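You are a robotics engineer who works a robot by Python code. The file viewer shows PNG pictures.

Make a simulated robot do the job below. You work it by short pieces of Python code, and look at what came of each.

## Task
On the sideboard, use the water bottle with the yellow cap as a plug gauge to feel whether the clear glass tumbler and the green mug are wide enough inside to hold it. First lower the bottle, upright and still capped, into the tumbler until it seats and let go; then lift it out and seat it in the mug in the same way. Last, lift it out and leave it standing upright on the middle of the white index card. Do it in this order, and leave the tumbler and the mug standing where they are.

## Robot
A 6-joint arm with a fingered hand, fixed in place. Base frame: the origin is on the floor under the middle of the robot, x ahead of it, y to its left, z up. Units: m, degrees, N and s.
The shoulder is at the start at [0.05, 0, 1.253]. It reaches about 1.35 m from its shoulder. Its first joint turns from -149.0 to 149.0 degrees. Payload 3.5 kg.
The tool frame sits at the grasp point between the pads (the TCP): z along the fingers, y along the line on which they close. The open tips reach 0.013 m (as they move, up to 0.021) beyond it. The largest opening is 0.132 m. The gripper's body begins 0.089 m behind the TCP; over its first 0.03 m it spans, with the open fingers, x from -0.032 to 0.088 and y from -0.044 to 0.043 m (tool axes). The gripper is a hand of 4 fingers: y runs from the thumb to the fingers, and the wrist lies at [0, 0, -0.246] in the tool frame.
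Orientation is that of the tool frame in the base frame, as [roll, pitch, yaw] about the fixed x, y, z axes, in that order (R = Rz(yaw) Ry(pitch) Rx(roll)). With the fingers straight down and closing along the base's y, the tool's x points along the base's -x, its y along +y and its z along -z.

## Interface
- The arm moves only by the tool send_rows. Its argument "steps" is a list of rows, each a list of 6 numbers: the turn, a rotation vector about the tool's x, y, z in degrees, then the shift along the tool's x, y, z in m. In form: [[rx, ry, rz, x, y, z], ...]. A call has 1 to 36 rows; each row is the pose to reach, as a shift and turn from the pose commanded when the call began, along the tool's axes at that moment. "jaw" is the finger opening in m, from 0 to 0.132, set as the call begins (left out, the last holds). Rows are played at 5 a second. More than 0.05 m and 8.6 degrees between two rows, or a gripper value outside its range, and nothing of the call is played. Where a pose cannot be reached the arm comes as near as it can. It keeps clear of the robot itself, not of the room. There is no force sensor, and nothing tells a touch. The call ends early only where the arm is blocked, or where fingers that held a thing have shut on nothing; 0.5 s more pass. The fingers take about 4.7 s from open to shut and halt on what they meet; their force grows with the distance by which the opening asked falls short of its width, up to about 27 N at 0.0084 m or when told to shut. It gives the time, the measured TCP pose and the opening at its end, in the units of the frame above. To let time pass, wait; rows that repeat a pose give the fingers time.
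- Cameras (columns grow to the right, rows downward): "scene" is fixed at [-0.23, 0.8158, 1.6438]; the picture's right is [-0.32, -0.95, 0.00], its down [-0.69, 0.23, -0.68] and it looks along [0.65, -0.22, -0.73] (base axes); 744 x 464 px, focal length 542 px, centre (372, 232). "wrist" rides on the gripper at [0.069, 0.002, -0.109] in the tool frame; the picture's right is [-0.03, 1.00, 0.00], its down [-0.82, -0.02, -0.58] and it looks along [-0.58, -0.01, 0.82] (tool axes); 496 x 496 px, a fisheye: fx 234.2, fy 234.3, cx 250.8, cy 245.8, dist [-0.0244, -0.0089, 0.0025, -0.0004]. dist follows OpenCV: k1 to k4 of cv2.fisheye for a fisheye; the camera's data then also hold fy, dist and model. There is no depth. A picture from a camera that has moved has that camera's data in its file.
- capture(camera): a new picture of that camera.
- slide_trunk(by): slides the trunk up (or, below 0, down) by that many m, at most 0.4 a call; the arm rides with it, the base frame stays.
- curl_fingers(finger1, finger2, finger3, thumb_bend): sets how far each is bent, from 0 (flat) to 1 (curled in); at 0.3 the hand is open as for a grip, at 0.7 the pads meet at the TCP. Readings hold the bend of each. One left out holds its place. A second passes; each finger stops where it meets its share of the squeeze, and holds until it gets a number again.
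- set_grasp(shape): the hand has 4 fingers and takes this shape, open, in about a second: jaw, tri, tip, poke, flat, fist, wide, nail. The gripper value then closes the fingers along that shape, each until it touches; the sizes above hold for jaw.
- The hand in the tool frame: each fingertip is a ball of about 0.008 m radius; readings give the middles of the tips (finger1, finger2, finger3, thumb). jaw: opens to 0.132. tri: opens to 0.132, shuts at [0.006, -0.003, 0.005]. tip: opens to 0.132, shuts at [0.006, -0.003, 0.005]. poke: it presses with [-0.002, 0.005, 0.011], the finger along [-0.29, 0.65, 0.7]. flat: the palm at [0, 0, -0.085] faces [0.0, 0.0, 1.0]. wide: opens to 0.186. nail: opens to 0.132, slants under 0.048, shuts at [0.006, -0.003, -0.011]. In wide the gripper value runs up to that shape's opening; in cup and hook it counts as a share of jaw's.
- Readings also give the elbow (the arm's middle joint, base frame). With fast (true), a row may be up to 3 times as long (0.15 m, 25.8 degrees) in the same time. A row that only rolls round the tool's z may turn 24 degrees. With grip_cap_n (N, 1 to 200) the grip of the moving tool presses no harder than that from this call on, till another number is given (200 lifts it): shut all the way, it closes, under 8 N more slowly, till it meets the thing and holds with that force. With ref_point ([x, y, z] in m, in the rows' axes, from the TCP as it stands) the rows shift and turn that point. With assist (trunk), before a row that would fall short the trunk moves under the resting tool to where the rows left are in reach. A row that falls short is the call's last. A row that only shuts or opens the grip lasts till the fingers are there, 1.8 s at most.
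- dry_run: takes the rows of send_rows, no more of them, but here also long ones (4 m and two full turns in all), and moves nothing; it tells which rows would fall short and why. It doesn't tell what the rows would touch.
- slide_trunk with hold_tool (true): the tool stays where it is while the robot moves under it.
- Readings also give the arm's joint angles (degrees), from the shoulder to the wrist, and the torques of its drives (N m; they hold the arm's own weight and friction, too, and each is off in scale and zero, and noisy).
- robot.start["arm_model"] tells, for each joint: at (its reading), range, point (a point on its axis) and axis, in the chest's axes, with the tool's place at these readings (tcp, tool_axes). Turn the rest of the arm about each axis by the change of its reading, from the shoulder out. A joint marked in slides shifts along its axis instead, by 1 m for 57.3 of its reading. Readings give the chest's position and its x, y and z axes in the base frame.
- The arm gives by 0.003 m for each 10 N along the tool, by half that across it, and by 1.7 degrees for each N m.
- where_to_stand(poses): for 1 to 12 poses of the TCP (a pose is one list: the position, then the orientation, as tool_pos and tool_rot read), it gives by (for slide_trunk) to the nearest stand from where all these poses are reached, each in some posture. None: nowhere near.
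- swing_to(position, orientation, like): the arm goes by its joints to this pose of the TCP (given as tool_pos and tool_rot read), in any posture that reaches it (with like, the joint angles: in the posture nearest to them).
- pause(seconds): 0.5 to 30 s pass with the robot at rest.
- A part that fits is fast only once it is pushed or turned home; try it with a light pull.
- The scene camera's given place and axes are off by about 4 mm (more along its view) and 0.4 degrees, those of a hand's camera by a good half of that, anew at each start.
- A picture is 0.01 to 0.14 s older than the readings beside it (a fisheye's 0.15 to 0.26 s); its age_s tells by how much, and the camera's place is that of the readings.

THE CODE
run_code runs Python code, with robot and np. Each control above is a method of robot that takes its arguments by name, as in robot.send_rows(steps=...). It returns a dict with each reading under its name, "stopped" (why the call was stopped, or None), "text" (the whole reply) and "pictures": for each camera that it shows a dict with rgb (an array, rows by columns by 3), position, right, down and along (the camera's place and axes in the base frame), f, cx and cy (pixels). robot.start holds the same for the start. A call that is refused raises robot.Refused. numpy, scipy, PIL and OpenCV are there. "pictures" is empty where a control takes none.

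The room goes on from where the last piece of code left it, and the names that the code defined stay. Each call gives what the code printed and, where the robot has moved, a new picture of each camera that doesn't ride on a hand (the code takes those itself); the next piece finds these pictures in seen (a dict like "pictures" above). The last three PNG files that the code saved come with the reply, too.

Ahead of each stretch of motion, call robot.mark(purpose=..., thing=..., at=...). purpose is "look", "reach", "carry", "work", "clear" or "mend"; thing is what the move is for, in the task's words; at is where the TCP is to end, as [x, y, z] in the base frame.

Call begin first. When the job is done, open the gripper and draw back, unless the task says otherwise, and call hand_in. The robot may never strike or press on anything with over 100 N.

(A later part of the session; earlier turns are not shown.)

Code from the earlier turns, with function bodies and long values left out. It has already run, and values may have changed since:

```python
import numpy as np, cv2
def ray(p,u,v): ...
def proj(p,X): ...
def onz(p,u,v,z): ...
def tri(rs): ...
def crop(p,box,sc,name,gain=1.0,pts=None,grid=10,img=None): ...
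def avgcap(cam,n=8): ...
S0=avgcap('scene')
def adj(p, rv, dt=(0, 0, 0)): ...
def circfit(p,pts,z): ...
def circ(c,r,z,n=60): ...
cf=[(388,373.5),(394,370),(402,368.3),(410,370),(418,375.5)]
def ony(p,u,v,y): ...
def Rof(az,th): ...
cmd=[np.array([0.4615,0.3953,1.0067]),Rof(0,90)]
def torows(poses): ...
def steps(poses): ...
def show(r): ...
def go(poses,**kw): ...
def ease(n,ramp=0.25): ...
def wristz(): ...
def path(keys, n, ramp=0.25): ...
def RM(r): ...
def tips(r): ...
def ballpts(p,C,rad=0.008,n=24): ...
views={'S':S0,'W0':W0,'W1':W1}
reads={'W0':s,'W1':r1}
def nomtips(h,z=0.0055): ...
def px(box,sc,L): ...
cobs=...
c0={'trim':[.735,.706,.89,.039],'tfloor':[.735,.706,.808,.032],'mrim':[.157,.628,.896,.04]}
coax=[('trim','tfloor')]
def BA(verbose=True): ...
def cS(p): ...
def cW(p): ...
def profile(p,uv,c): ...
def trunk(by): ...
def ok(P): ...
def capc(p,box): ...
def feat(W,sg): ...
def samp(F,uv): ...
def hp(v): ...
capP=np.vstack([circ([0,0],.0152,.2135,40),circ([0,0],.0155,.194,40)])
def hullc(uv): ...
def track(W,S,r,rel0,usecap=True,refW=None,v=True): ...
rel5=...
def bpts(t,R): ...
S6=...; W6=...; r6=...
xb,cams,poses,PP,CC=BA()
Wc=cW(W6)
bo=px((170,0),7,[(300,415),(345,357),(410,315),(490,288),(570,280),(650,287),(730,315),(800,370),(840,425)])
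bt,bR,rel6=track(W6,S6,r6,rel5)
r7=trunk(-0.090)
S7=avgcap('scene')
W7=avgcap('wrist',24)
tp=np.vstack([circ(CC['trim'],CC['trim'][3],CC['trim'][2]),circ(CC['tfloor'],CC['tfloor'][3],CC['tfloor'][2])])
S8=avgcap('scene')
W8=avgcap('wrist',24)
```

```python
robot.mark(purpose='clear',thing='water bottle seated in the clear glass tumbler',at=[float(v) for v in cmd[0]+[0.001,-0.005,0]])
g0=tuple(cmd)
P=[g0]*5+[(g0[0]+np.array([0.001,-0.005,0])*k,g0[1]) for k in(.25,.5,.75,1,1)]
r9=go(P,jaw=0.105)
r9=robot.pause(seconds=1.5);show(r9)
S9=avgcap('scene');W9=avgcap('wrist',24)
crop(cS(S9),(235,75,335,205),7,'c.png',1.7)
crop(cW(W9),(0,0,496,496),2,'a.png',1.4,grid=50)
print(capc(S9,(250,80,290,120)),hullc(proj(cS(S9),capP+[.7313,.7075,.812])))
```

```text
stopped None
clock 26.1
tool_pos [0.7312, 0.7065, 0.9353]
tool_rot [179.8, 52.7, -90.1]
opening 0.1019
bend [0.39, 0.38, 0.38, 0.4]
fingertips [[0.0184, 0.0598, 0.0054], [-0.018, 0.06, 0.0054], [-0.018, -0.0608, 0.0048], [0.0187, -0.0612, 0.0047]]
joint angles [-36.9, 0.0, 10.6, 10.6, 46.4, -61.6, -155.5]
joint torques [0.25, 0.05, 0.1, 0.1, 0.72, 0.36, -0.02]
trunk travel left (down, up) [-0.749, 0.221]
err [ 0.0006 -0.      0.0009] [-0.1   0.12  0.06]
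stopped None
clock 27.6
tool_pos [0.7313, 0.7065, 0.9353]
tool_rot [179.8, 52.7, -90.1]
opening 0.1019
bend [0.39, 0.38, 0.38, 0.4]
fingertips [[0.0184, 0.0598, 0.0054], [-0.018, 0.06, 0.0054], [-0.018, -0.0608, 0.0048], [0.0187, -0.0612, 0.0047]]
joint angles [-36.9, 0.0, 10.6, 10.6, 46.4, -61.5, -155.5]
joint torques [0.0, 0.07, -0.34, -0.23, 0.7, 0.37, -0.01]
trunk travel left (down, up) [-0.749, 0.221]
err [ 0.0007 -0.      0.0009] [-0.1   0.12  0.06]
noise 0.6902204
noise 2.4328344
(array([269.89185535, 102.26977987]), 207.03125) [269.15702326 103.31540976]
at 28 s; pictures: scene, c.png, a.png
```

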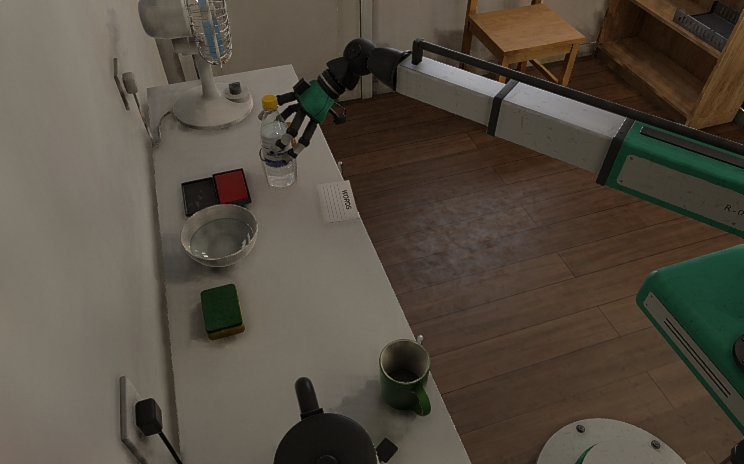

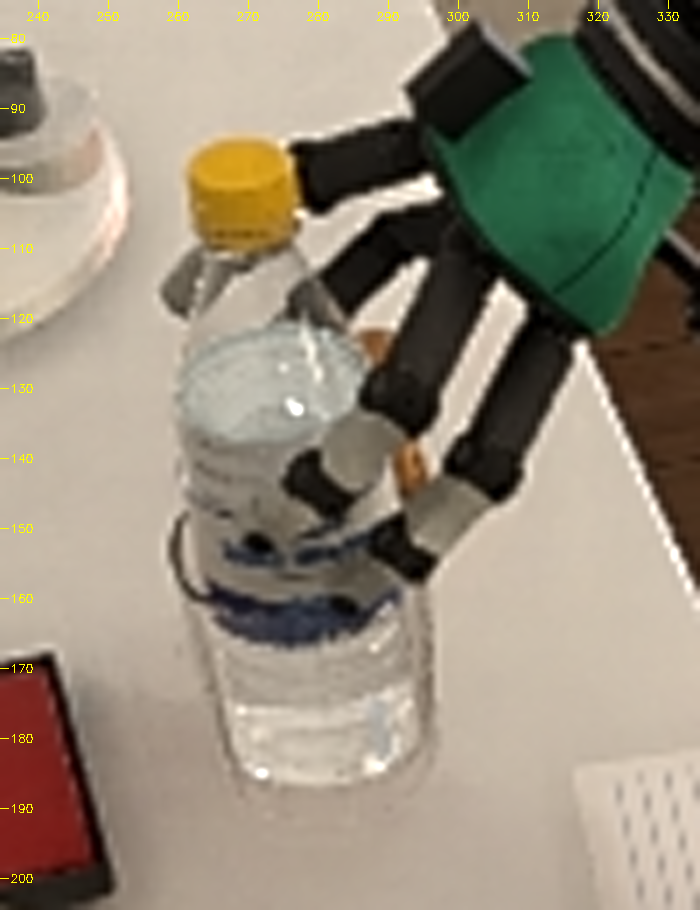

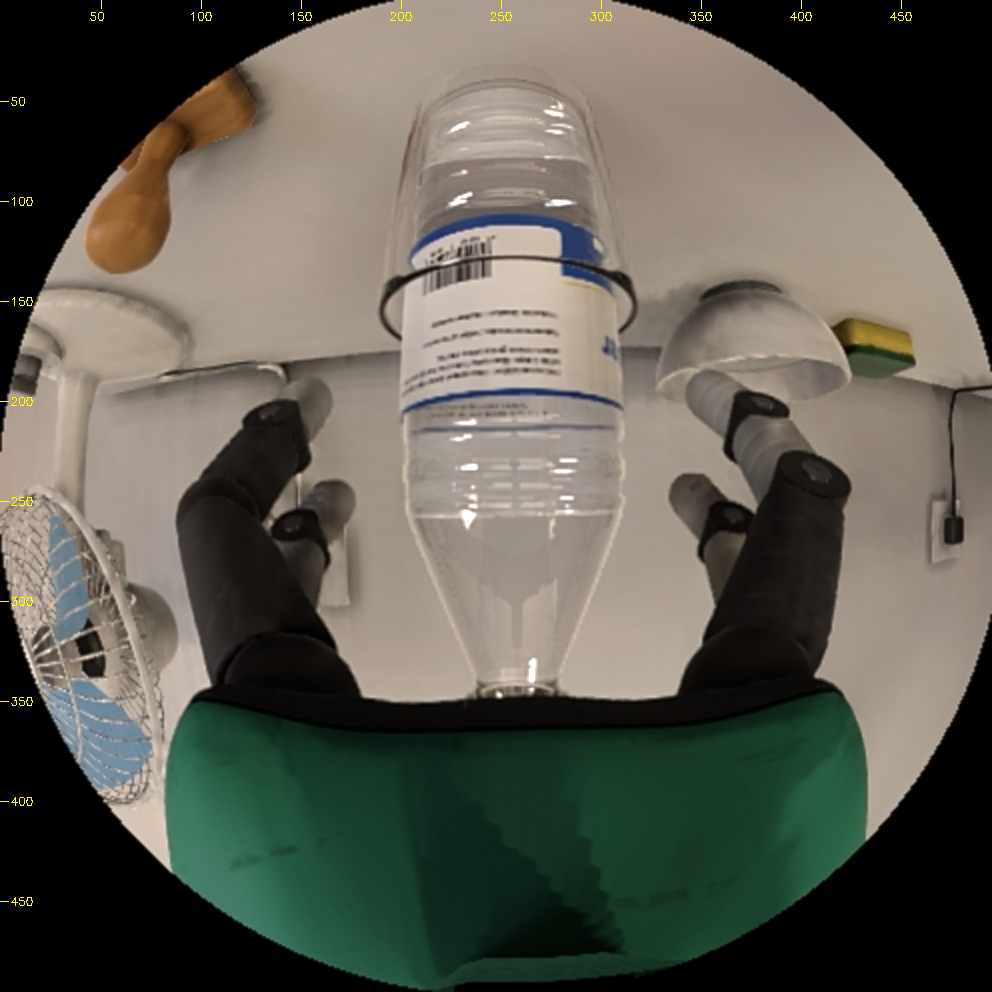

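```python
robot.mark(purpose='reach',thing='water bottle in the clear glass tumbler',at=[float(v) for v in cmd[0]])
g=(cmd[0]+[-0.0006,0,0],cmd[1])
r10=go([g]*11,jaw=0.052)
if 0.053<r10['opening']<0.062:
    robot.mark(purpose='carry',thing='water bottle out of the clear glass tumbler',at=[float(v) for v in cmd[0]+[0,0,.108]])
    r11=trunk(0.108)
    S11=avgcap('scene');W11=avgcap('wrist',24)
    bt,bR,rel11=track(W11,S11,r11,(rel6[0]+RM(r11).inv().apply([0,.005,0]),rel6[1]))
    tp=circ(CC['trim'],CC['trim'][3],CC['trim'][2])
    crop(cS(S11),(235,35,335,205),6,'c.png',1.7,pts=proj(cS(S11),np.vstack([bpts(bt,bR)[::2],tp[::2]])))
    crop(cW(W11),(0,0,496,496),2,'b.png',1.4,grid=50,pts=proj(cW(W11),np.vstack([bpts(bt,bR),tp])))
```

```text
stopped None
clock 31.3
tool_pos [0.7311, 0.7065, 0.9352]
tool_rot [179.7, 52.7, -90.2]
opening 0.054
bend [0.54, 0.56, 0.54, 0.52]
fingertips [[0.018, 0.0344, 0.0054], [-0.0182, 0.0313, 0.0049], [-0.0179, -0.0338, 0.0063], [0.0176, -0.0371, 0.0048]]
joint angles [-36.9, 0.0, 10.6, 10.6, 46.3, -61.6, -155.4]
joint torques [0.6, 0.09, 0.37, 0.44, 0.56, 0.54, -0.02]
trunk travel left (down, up) [-0.749, 0.221]
err [ 0.0011 -0.      0.0008] [-0.1   0.18  0.04]
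stopped None
clock 32.9
tool_pos [0.7311, 0.7058, 1.0439]
tool_rot [179.9, 52.7, -90.1]
opening 0.0546
bend [0.54, 0.56, 0.54, 0.52]
fingertips [[0.018, 0.0344, 0.0054], [-0.0175, 0.0319, 0.0053], [-0.0179, -0.0338, 0.0063], [0.0176, -0.0371, 0.0048]]
joint angles [-36.9, 0.0, 10.6, 10.6, 46.4, -61.6, -155.6]
joint torques [-0.35, 0.08, 0.34, 0.35, 1.25, 0.62, 0.03]
trunk travel left (down, up) [-0.857, 0.113]
err [ 0.0011 -0.0007  0.0015] [-0.1   0.06 -0.02]
noise 0.6900396
noise 3.2145376
base [0.7329 0.7085 0.9224] base-tcp [ 0.0018  0.0027 -0.1215] lean xy deg [ 0.01 -0.86] yaw -0.2 cost 67.8 capres [-0.8  0.2]
at 33 s; pictures: scene, c.png, b.png
```

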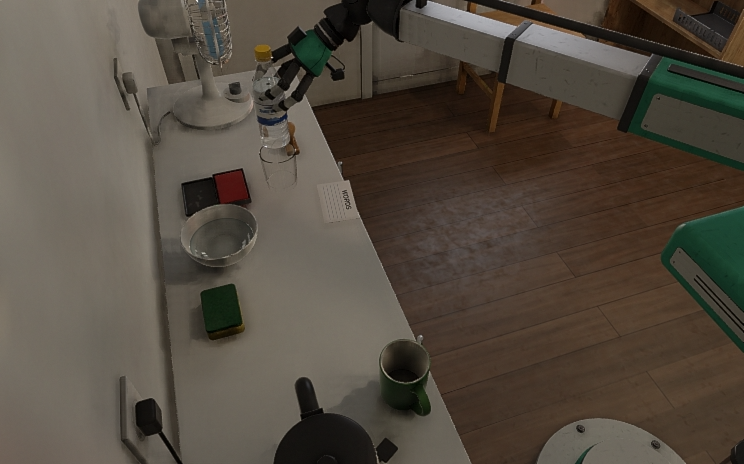

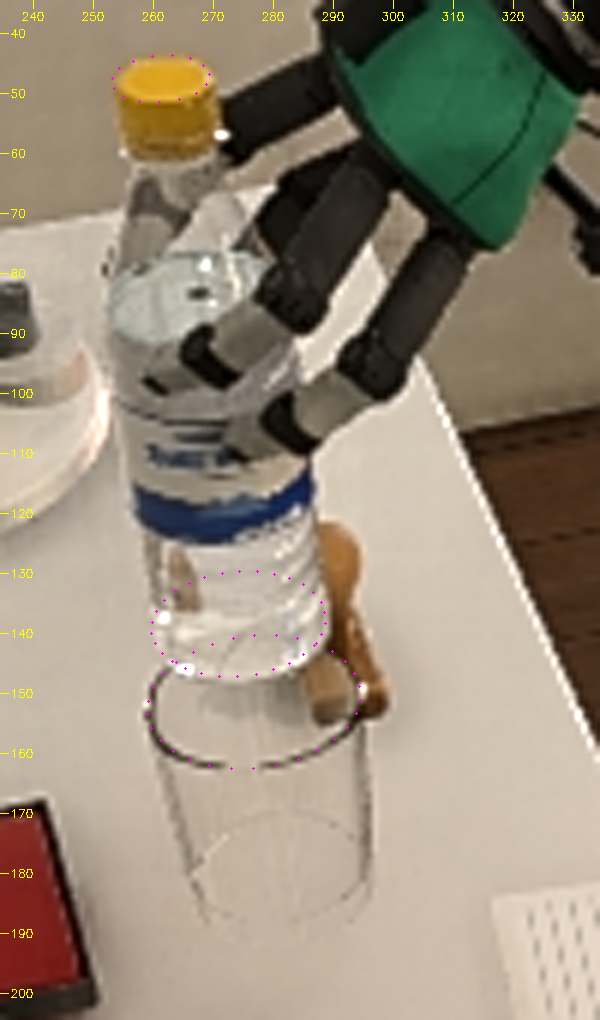

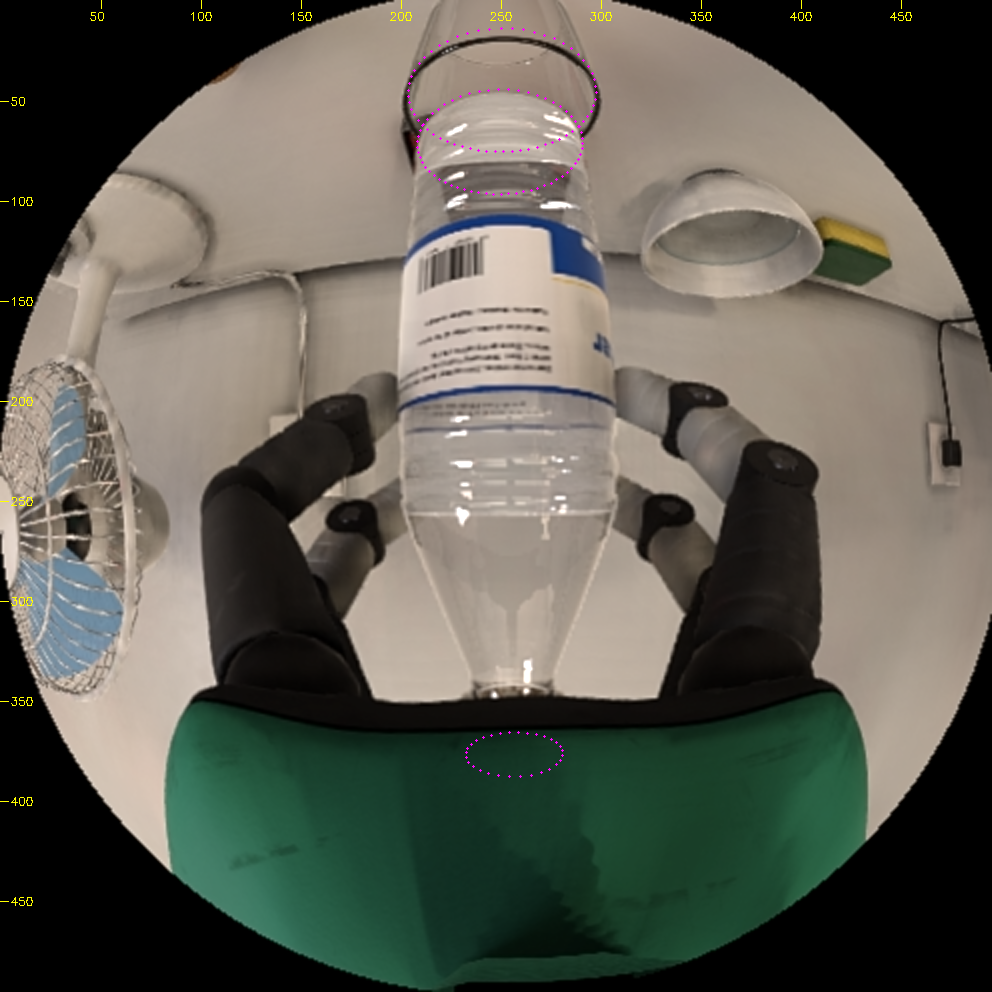

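```python
R_=Rof(118,38.3);off=R_.apply(rel11[0]);print(off)
Mc=CC['mrim'][:2];e=Mc-off[:2]-[0.0005,0]
P=path([[*cmd[0][:2],90,37.2],[*e,118,38.3]],22,0.3)
if ok(P):
    robot.mark(purpose='carry',thing='water bottle into the green mug',at=[float(e[0]),float(e[1]),0.931])
    r12=go(P)
    S12=avgcap('scene');W12=avgcap('wrist',24)
    bt,bR,rel12=track(W12,S12,r12,rel11)
    mp=circ(CC['mrim'],CC['mrim'][3],CC['mrim'][2])
    crop(cS(S12),(350,240,480,425),5,'c.png',1.9,pts=proj(cS(S12),np.vstack([bpts(bt,bR)[::2]])))
    crop(cW(W12),(170,0,340,120),7,'a.png',1.4,pts=proj(cW(W12),np.vstack([bpts(bt,bR),mp])))
    crop(cW(W12),(0,0,496,496),2,'b.png',1.4,grid=50)
```

```text
[ 0.00140746  0.00138825 -0.12156756]
(np.float64(0.037643293242623395), np.float64(1.8167243638599941)) every row is in reach
stopped None
clock 37.7
tool_pos [0.1547, 0.6242, 1.0397]
tool_rot [-179.8, 51.6, -62.1]
opening 0.0546
bend [0.54, 0.56, 0.54, 0.52]
fingertips [[0.018, 0.0344, 0.0054], [-0.0175, 0.0319, 0.0053], [-0.0179, -0.0338, 0.0063], [0.0176, -0.0371, 0.0048]]
joint angles [-66.7, 0.0, 0.4, 0.4, 44.6, -60.4, -153.5]
joint torques [0.42, 0.06, 0.08, 0.16, 1.38, 0.69, -0.05]
trunk travel left (down, up) [-0.857, 0.113]
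err [-0.0005 -0.0001  0.0011] [-0.03 -0.16 -0.26]
noise 0.6903065
noise 2.7770636
base [0.1585 0.6263 0.9176] base-tcp [ 0.0038  0.0021 -0.1221] lean xy deg [-0.01 -0.67] yaw 27.4 cost 90.7 capres [-0.3  0.4]
at 38 s; pictures: scene, c.png, a.png, b.png
```

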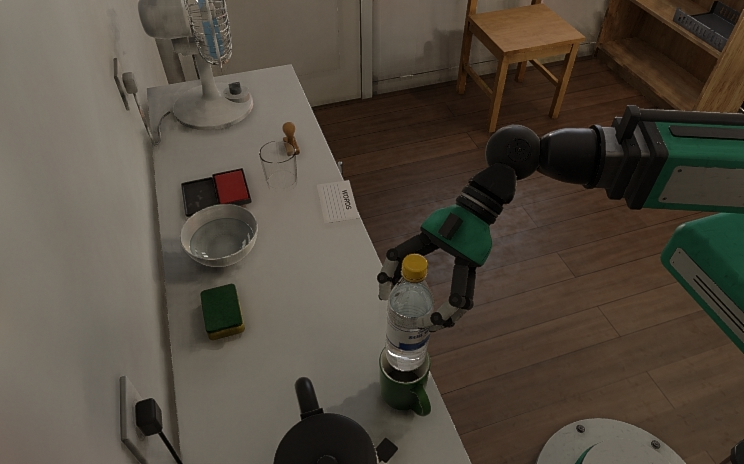

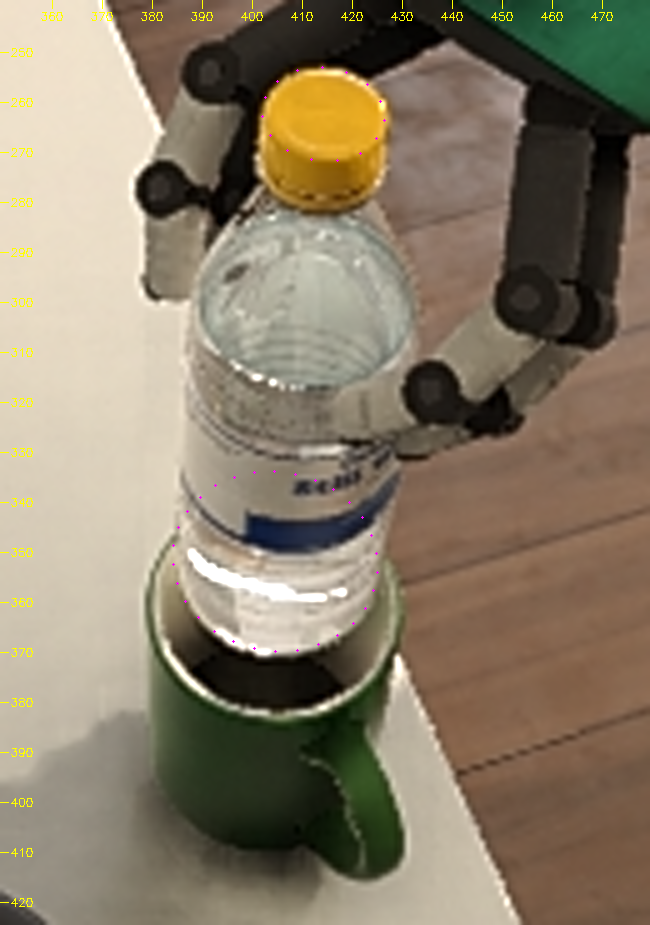

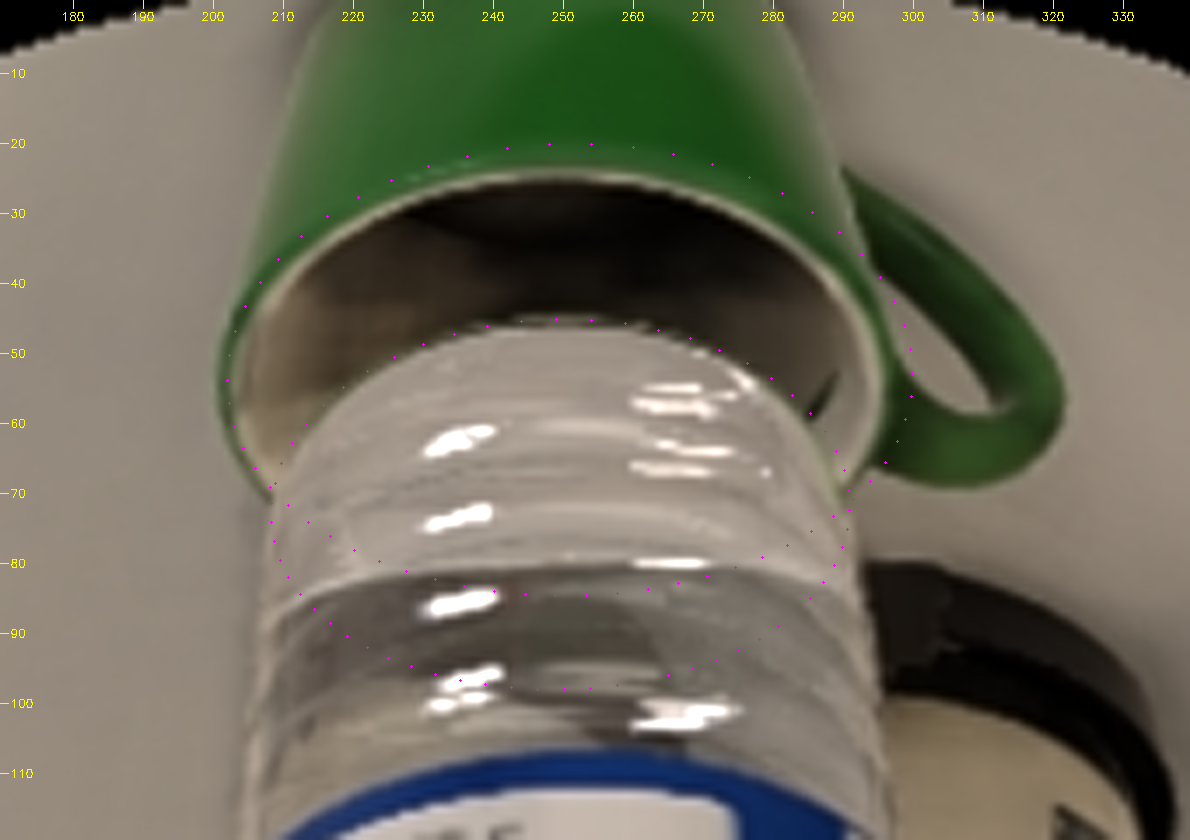

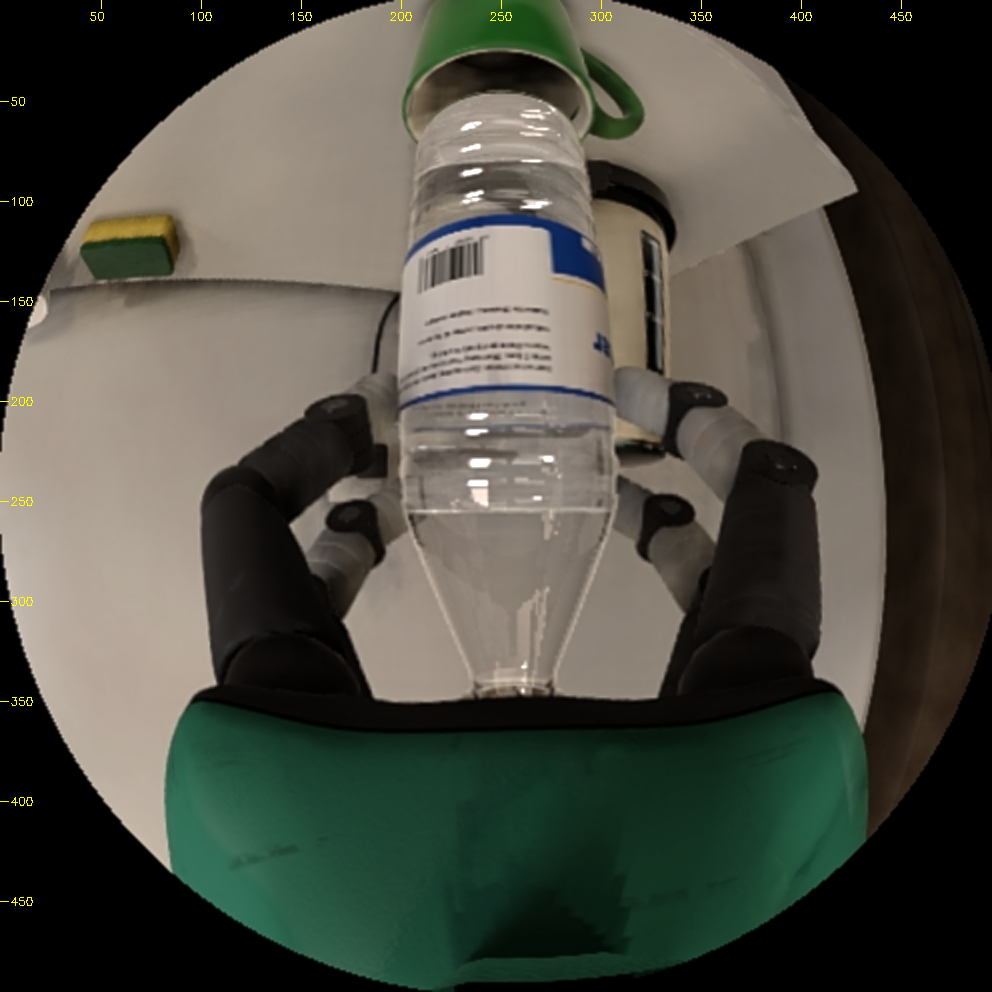

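```python
views['W12']=W12;reads['W12']=r12
cobs['mlip']={'W12':px((170,0),7,[(270,490),(243,440),(233,390),(245,330),(285,272),(350,222),(440,184),(560,169),(670,180),(760,215),(830,268),(872,330),(884,385),(875,440),(855,480)]),
 'S':px((360,320),10,[(203,420),(222,490),(270,565),(350,618),(450,636),(550,620),(640,560),(690,470),(697,400),(660,305),(590,238),(500,203),(400,197),(310,226),(235,310)])}
c0['mlip']=[.157,.626,.897,.038];coax.append(('mrim','mlip'))
xb0=xb.copy()
xb,cams,poses,PP,CC=BA()
Wc=cams['W12']
for z in(.895,.897,.899):print('lip',z,circfit(Wc,cobs['mlip']['W12'],z),circfit(cams['S'],cobs['mlip']['S'],z))
bo=px((170,0),7,[(290,462),(330,407),(395,361),(470,333),(555,324),(640,330),(720,360),(790,412),(832,470)])
bs=px((350,240),5,[(185,592),(205,628),(240,650),(275,656),(312,649),(345,630),(368,596)])
for z in(.918,.920,.922,.924):print('base',z,circfit(Wc,bo,z),circfit(cams['S'],bs,z))
fl=px((170,0),7,[(420,213),(470,233),(555,245),(640,232),(695,207)])
for z in(.805,.81,.815):print('floor',z,circfit(Wc,fl,z),np.linalg.norm(onz(Wc,*fl[2],z)[:2]-CC['mlip'][:2]).round(4),np.linalg.norm(onz(cams['S'],*cf[2],z)[:2]-CC['mlip'][:2]).round(4))
bt,bR,rel12=track(W12,S12,r12,rel11)
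```

```text
scene [-0.2373  0.04   -0.0739  0.0047 -0.0026  0.0013] wrist [ 0.1318 -0.0446  0.0372 -0.004   0.0054 -0.0043]
{'prior': 1.0, 'poseW0': 0.6, 'poseW1': 0.5, 'poseW2': 0.5, 'poseW6': 0.3, 'poseW12': 0.5, 'tipsSW0': 0.4, 'tipsSW1': 0.5, 'tipsW1W1': 0.7, 'tipsSW2': 0.6, 'cardFBS': 0.7, 'cardFBW1': 0.8, 'cardNBS': 0.3, 'cardNBW1': 0.2, 'inkbS': 0.2, 'inkbW0': 0.5, 'inkbW1': 0.1, 'rNFS': 0.4, 'rNFW0': 0.4, 'rNFW1': 0.8, 'rNBS': 0.9, 'rNBW0': 1.5, 'rNBW1': 0.2, 'rFBS': 0.4, 'rFBW0': 0.7, 'rFBW1': 0.1, 'lidS': 0.7, 'lidW0': 0.1, 'lidW1': 0.6, 'capS': 0.5, 'capW1': 0.7, 'sock1S': 0.3, 'sock1W0': 0.4, 'trimS': 0.6, 'trimW1': 0.8, 'trimW6': 0.7, 'tfloorS': 0.7, 'tfloorW1': 1.2, 'tfloorW6': 0.9, 'mrimS': 0.5, 'mrimW1': 0.5, 'captS': 0.7, 'captW2': 1.0, 'captW1': 0.7, 'mlipW12': 0.4, 'mlipS': 0.5, 'coax': 0.1, 'flat': 0.2}
cardFB [0.699  0.6339 0.8019]
cardNB [0.5732 0.6489 0.8019]
inkb [0.688  0.7867 0.8016]
rNF [0.693  0.7922 0.8111]
rNB [0.692  0.8537 0.8128]
rFB [0.7916 0.854  0.8124]
lid [0.7954 0.9296 0.8066]
cap [0.3053 0.9575 1.0147]
sock1 [0.8921 0.9924 0.9587]
trim [0.7311 0.7072 0.8921 0.0389]
tfloor [0.731  0.7073 0.8112 0.0324]
mrim [0.1572 0.6264 0.8966 0.0396]
capt [0.3037 0.9567 1.0163 0.0149]
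mlip [0.1572 0.6264 0.8969 0.038 ]
lip 0.895 [0.1565 0.6278 0.0384 0.0002] [0.1582 0.626  0.0382 0.0004]
lip 0.897 [0.1573 0.6263 0.0379 0.0002] [0.1571 0.6264 0.0381 0.0004]
lip 0.899 [0.1581 0.6249 0.0375 0.0002] [0.1561 0.6269 0.038  0.0004]
base 0.918 [0.1574 0.6274 0.0303 0.0002] [0.1571 0.6274 0.0287 0.0003]
base 0.92 [0.1582 0.6257 0.0298 0.0002] [0.1561 0.6279 0.0286 0.0003]
base 0.922 [0.1591 0.624  0.0294 0.0002] [0.155  0.6284 0.0286 0.0003]
base 0.924 [0.16   0.6222 0.029  0.0002] [0.1539 0.6289 0.0285 0.0003]
floor 0.805 [0.155  0.6295 0.0312 0.0001] 0.035 0.0371
floor 0.81 [0.1563 0.6271 0.0306 0.0001] 0.0317 0.0344
floor 0.815 [0.1576 0.6247 0.03   0.0001] 0.0283 0.0316
base [0.1584 0.6261 0.9174] base-tcp [ 0.0037  0.0019 -0.1223] lean xy deg [-0.   -0.51] yaw 27.6 cost 90.3 capres [-0.   0.5]
at 38 s; pictures: none, as the robot has not moved
```

```python
r13=trunk(-0.103)
S13=avgcap('scene');W13=avgcap('wrist',16)
crop(cS(S13),(350,280,480,425),6,'c.png',1.9,pts=proj(cS(S13),circ(CC['mrim'],CC['mrim'][3],CC['mrim'][2])))
crop(cW(W13),(110,0,400,290),3,'a.png',1.4,grid=20)
```

```text
stopped None
clock 39.4
tool_pos [0.1543, 0.6252, 0.9368]
tool_rot [-179.8, 51.7, -62.1]
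opening 0.0546
bend [0.54, 0.56, 0.54, 0.52]
fingertips [[0.018, 0.0344, 0.0054], [-0.0175, 0.0319, 0.0053], [-0.0179, -0.0338, 0.0063], [0.0176, -0.0371, 0.0048]]
joint angles [-66.7, 0.0, 0.4, 0.4, 44.7, -60.3, -153.5]
joint torques [-0.45, 0.08, -0.32, -0.3, 1.24, 0.8, 0.03]
trunk travel left (down, up) [-0.754, 0.216]
err [-0.0009  0.0009  0.0012] [ 0.06 -0.11 -0.26]
noise 0.68975
noise 2.5739796
at 39 s; pictures: scene, c.png, a.png
```

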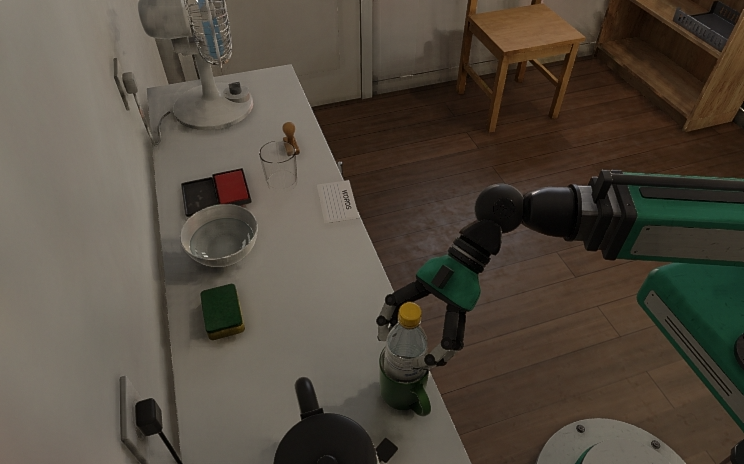

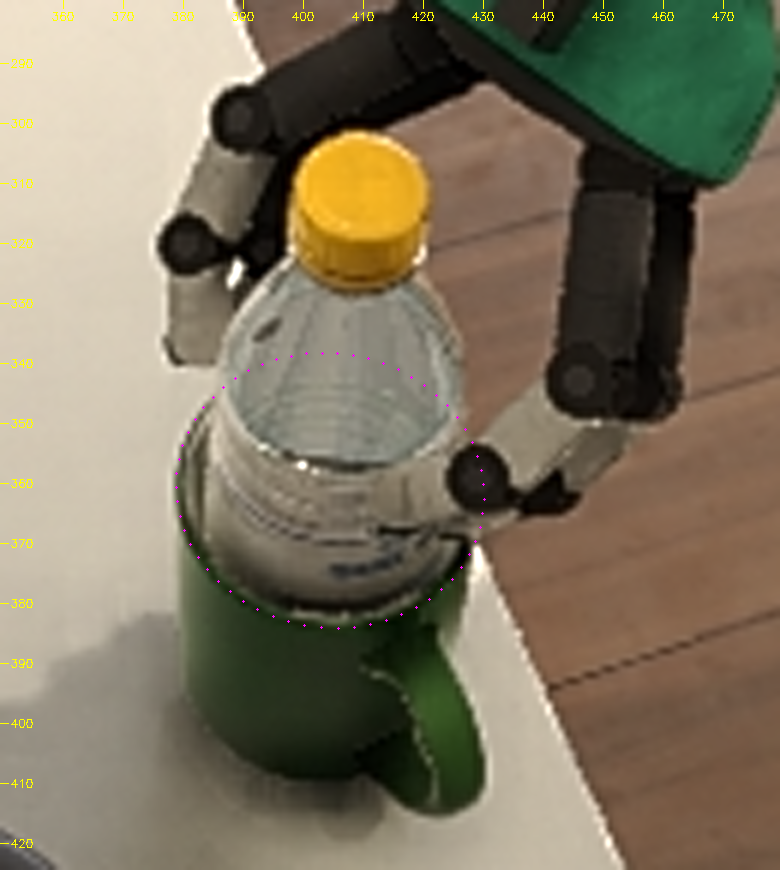

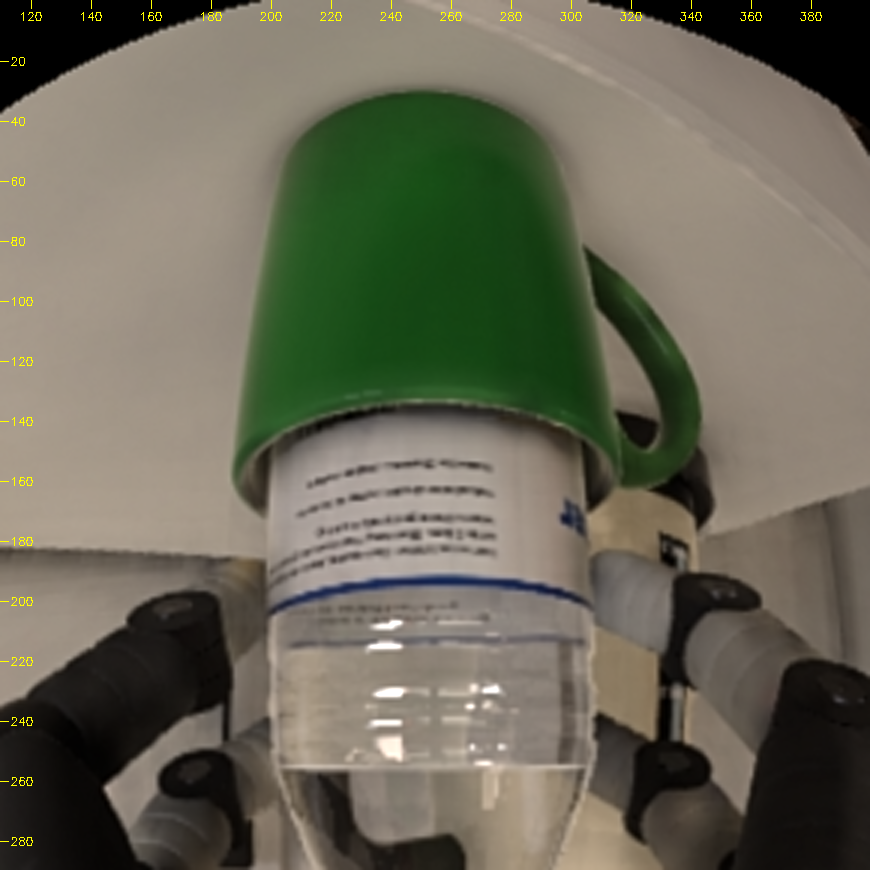

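```python
r14=trunk(-0.0065)
S14=avgcap('scene');W14=avgcap('wrist',16)
crop(cW(W14),(110,0,400,290),3,'a.png',1.4,grid=20)
print(capc(S13,(385,290,435,345)),capc(S14,(385,290,435,345)),[hullc(proj(cS(S14),capP+[.1572,.6264,z])) for z in (.8135,.807)])
```

```text
stopped None
clock 40.3
tool_pos [0.155, 0.6251, 0.931]
tool_rot [-179.8, 51.8, -62.1]
opening 0.0546
bend [0.54, 0.56, 0.54, 0.52]
fingertips [[0.018, 0.0344, 0.0054], [-0.0175, 0.0319, 0.0053], [-0.0179, -0.0338, 0.0063], [0.0184, -0.0371, 0.0048]]
joint angles [-66.7, 0.0, 0.4, 0.4, 44.7, -60.3, -153.6]
joint torques [-0.66, 0.06, -1.11, -1.09, 0.92, 0.39, -0.01]
trunk travel left (down, up) [-0.747, 0.223]
err [-0.0002  0.0008  0.0019] [ 0.15 -0.06 -0.26]
noise 0.6902388
noise 2.377713
(array([409.27252972, 314.54603272]), 523.09375) (array([408.71827576, 317.27696408]), 512.0625) [array([408.47297741, 316.41002684]), array([408.23598238, 319.05992056])]
at 40 s; pictures: scene, a.png
```

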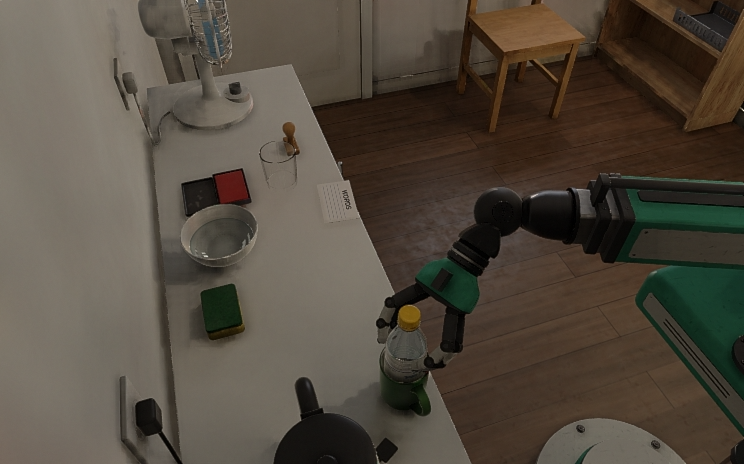

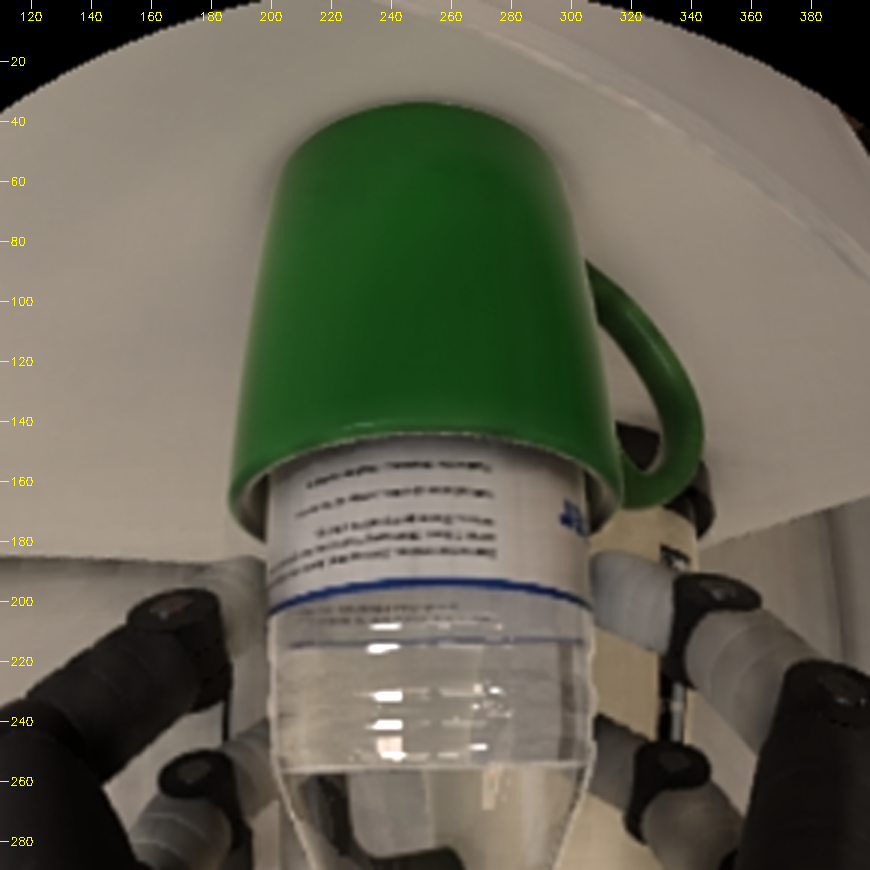

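```python
robot.mark(purpose='clear',thing='water bottle seated in the green mug',at=[float(v) for v in cmd[0]])
r15=go([tuple(cmd)]*2,jaw=0.105)
r15=robot.pause(seconds=2.0);show(r15)
S15=avgcap('scene');W15=avgcap('wrist',16)
crop(cS(S15),(350,280,480,425),6,'c.png',1.9,pts=proj(cS(S15),circ(CC['mrim'],CC['mrim'][3],CC['mrim'][2])))
crop(cW(W15),(110,0,400,360),3,'a.png',1.4,grid=20)
print(capc(S15,(385,290,435,345)))
```

```text
stopped None
clock 42.0
tool_pos [0.1552, 0.6245, 0.9303]
tool_rot [-179.8, 51.7, -62.1]
opening 0.1037
bend [0.38, 0.38, 0.38, 0.39]
fingertips [[0.0176, 0.0607, 0.005], [-0.0179, 0.0598, 0.0051], [-0.0175, -0.0603, 0.0062], [0.0177, -0.0597, 0.0052]]
joint angles [-66.8, 0.0, 0.4, 0.4, 44.5, -60.3, -153.4]
joint torques [0.0, 0.06, -0.03, -0.03, 0.69, 0.4, -0.01]
trunk travel left (down, up) [-0.747, 0.223]
err [-0.      0.0002  0.0012] [ 0.06 -0.11 -0.26]
stopped None
clock 44.0
tool_pos [0.1553, 0.6245, 0.9303]
tool_rot [-179.8, 51.7, -62.1]
opening 0.1037
bend [0.38, 0.38, 0.38, 0.39]
fingertips [[0.0176, 0.0607, 0.005], [-0.0179, 0.0598, 0.0051], [-0.0175, -0.0603, 0.0062], [0.0177, -0.0597, 0.0052]]
joint angles [-66.8, 0.0, 0.4, 0.4, 44.5, -60.3, -153.4]
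joint torques [-0.06, 0.06, -0.05, 0.0, 0.69, 0.4, -0.01]
trunk travel left (down, up) [-0.747, 0.223]
err [0.0001 0.0002 0.0012] [ 0.06 -0.11 -0.26]
noise 0.6896624
noise 2.88801
(array([408.96398925, 317.33374944]), 491.28125)
at 44 s; pictures: scene, c.png, a.png
```

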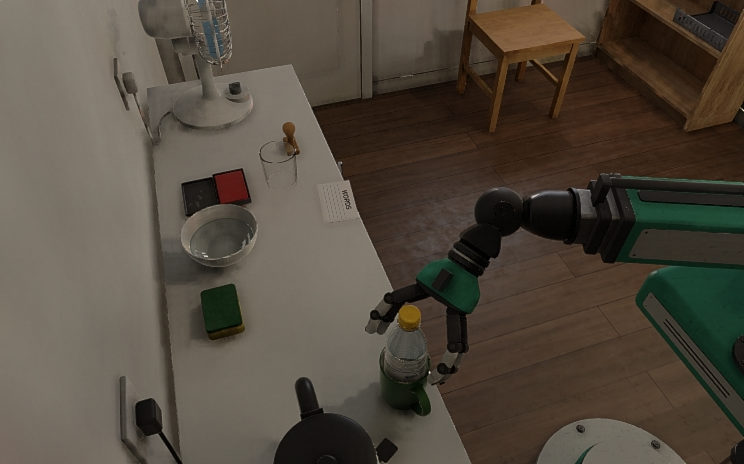

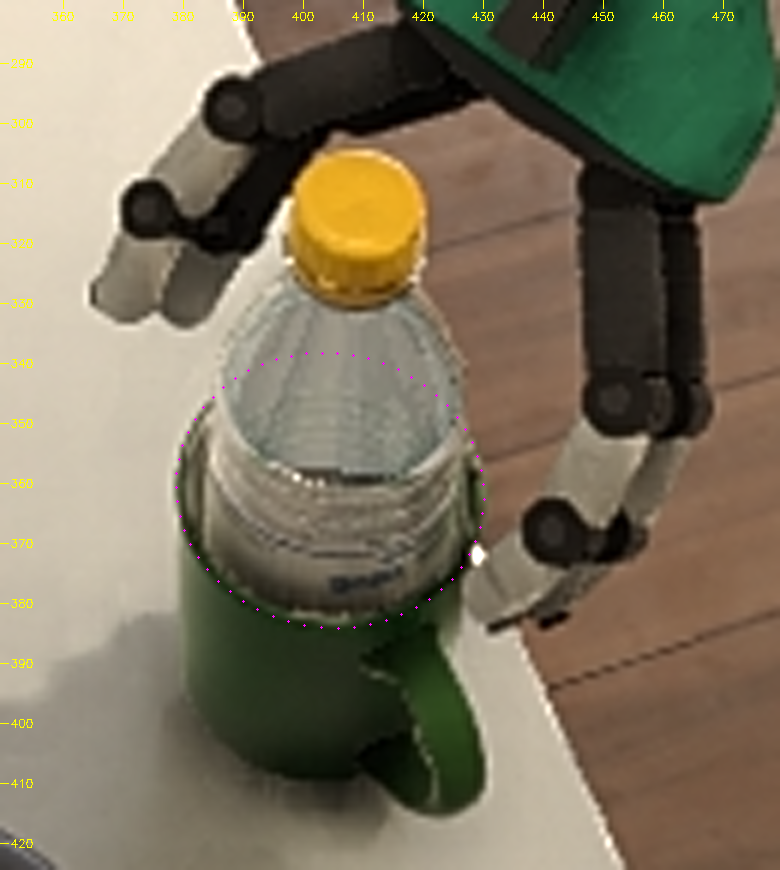

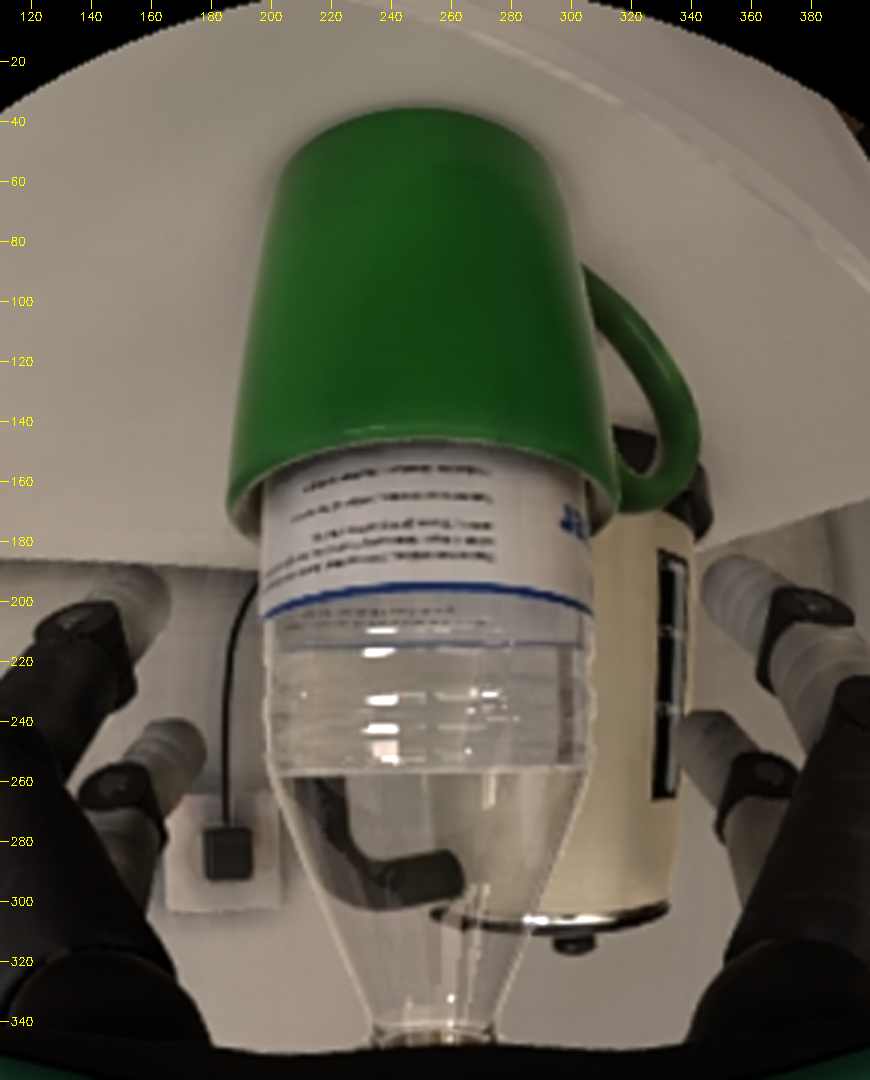

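```python
robot.mark(purpose='reach',thing='water bottle in the green mug',at=[float(v) for v in cmd[0]])
g=(cmd[0]+cmd[1].apply([0,-0.0007,0]),cmd[1])
r16=go([g]*5,jaw=0.052)
if 0.052<r16['opening']<0.058:
    robot.mark(purpose='carry',thing='water bottle out of the green mug',at=[float(v) for v in cmd[0]+[0,0,.112]])
    r17=trunk(0.112)
    S17=avgcap('scene');W17=avgcap('wrist',24)
    bt,bR,rel17=track(W17,S17,r17,rel12)
    mp=circ(CC['mrim'],CC['mrim'][3],CC['mrim'][2])
    crop(cS(S17),(350,240,480,425),5,'c.png',1.9,pts=proj(cS(S17),np.vstack([bpts(bt,bR)[::2],mp])))
    crop(cW(W17),(0,0,496,496),2,'b.png',1.4,grid=50)
cc=np.array([onz(cS(S0),*q,.802) for q in [(348.3,179.2),(316.3,184.3),(324,222.7),(359,217.5)]])
print(cc.round(4),cc.mean(0),np.linalg.norm(cc-np.roll(cc,1,0),axis=1))
print([onz(cS(S0),*q,.802).round(4) for q in [(312,110),(343,179),(369.5,238)]])
crop(cS(S0),(300,165,380,240),10,'a.png',1.5,pts=proj(cS(S0),np.vstack([cc,cc.mean(0),circ(cc.mean(0),.029,.802)])))
```

```text
stopped None
clock 46.5
tool_pos [0.1556, 0.6241, 0.9301]
tool_rot [-179.8, 51.9, -62.2]
opening 0.0548
bend [0.55, 0.56, 0.54, 0.52]
fingertips [[0.0176, 0.0328, 0.0049], [-0.0174, 0.031, 0.0037], [-0.0176, -0.0343, 0.0052], [0.0176, -0.0365, 0.0053]]
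joint angles [-66.6, 0.0, 0.4, 0.4, 44.8, -60.3, -153.5]
joint torques [0.3, 0.07, -0.15, -0.13, -0.34, 0.06, -0.02]
trunk travel left (down, up) [-0.747, 0.223]
err [-0.0002 -0.0005  0.001 ] [ 0.23 -0.02 -0.36]
stopped None
clock 48.3
tool_pos [0.1561, 0.626, 1.0423]
tool_rot [-179.8, 52.0, -62.1]
opening 0.0553
bend [0.55, 0.56, 0.54, 0.51]
fingertips [[0.0176, 0.0328, 0.0049], [-0.0174, 0.031, 0.0037], [-0.0176, -0.0343, 0.0052], [0.0187, -0.0368, 0.0051]]
joint angles [-66.6, 0.0, 0.4, 0.4, 44.9, -60.3, -153.7]
joint torques [0.37, 0.08, -0.38, -0.32, 1.43, 0.76, -0.06]
trunk travel left (down, up) [-0.859, 0.111]
err [0.0003 0.0014 0.0012] [ 0.32  0.03 -0.26]
noise 0.6903272
noise 2.500053
base [0.159  0.6281 0.9205] base-tcp [ 0.0029  0.0021 -0.1218] lean xy deg [ 0.54 -0.84] yaw 28.3 cost 100.8 capres [-0.7 -0.2]
[[0.691  0.5581 0.802 ]
 [0.6975 0.6334 0.802 ]
 [0.5726 0.6488 0.802 ]
 [0.5636 0.5724 0.802 ]] [0.63118008 0.60316581 0.802     ] [0.12820524 0.07565093 0.12586618 0.07695334]
[array([0.9894, 0.5693, 0.802 ]), array([0.6956, 0.5696, 0.802 ]), array([0.499 , 0.5698, 0.802 ])]
at 48 s; pictures: scene, c.png, b.png, a.png
```

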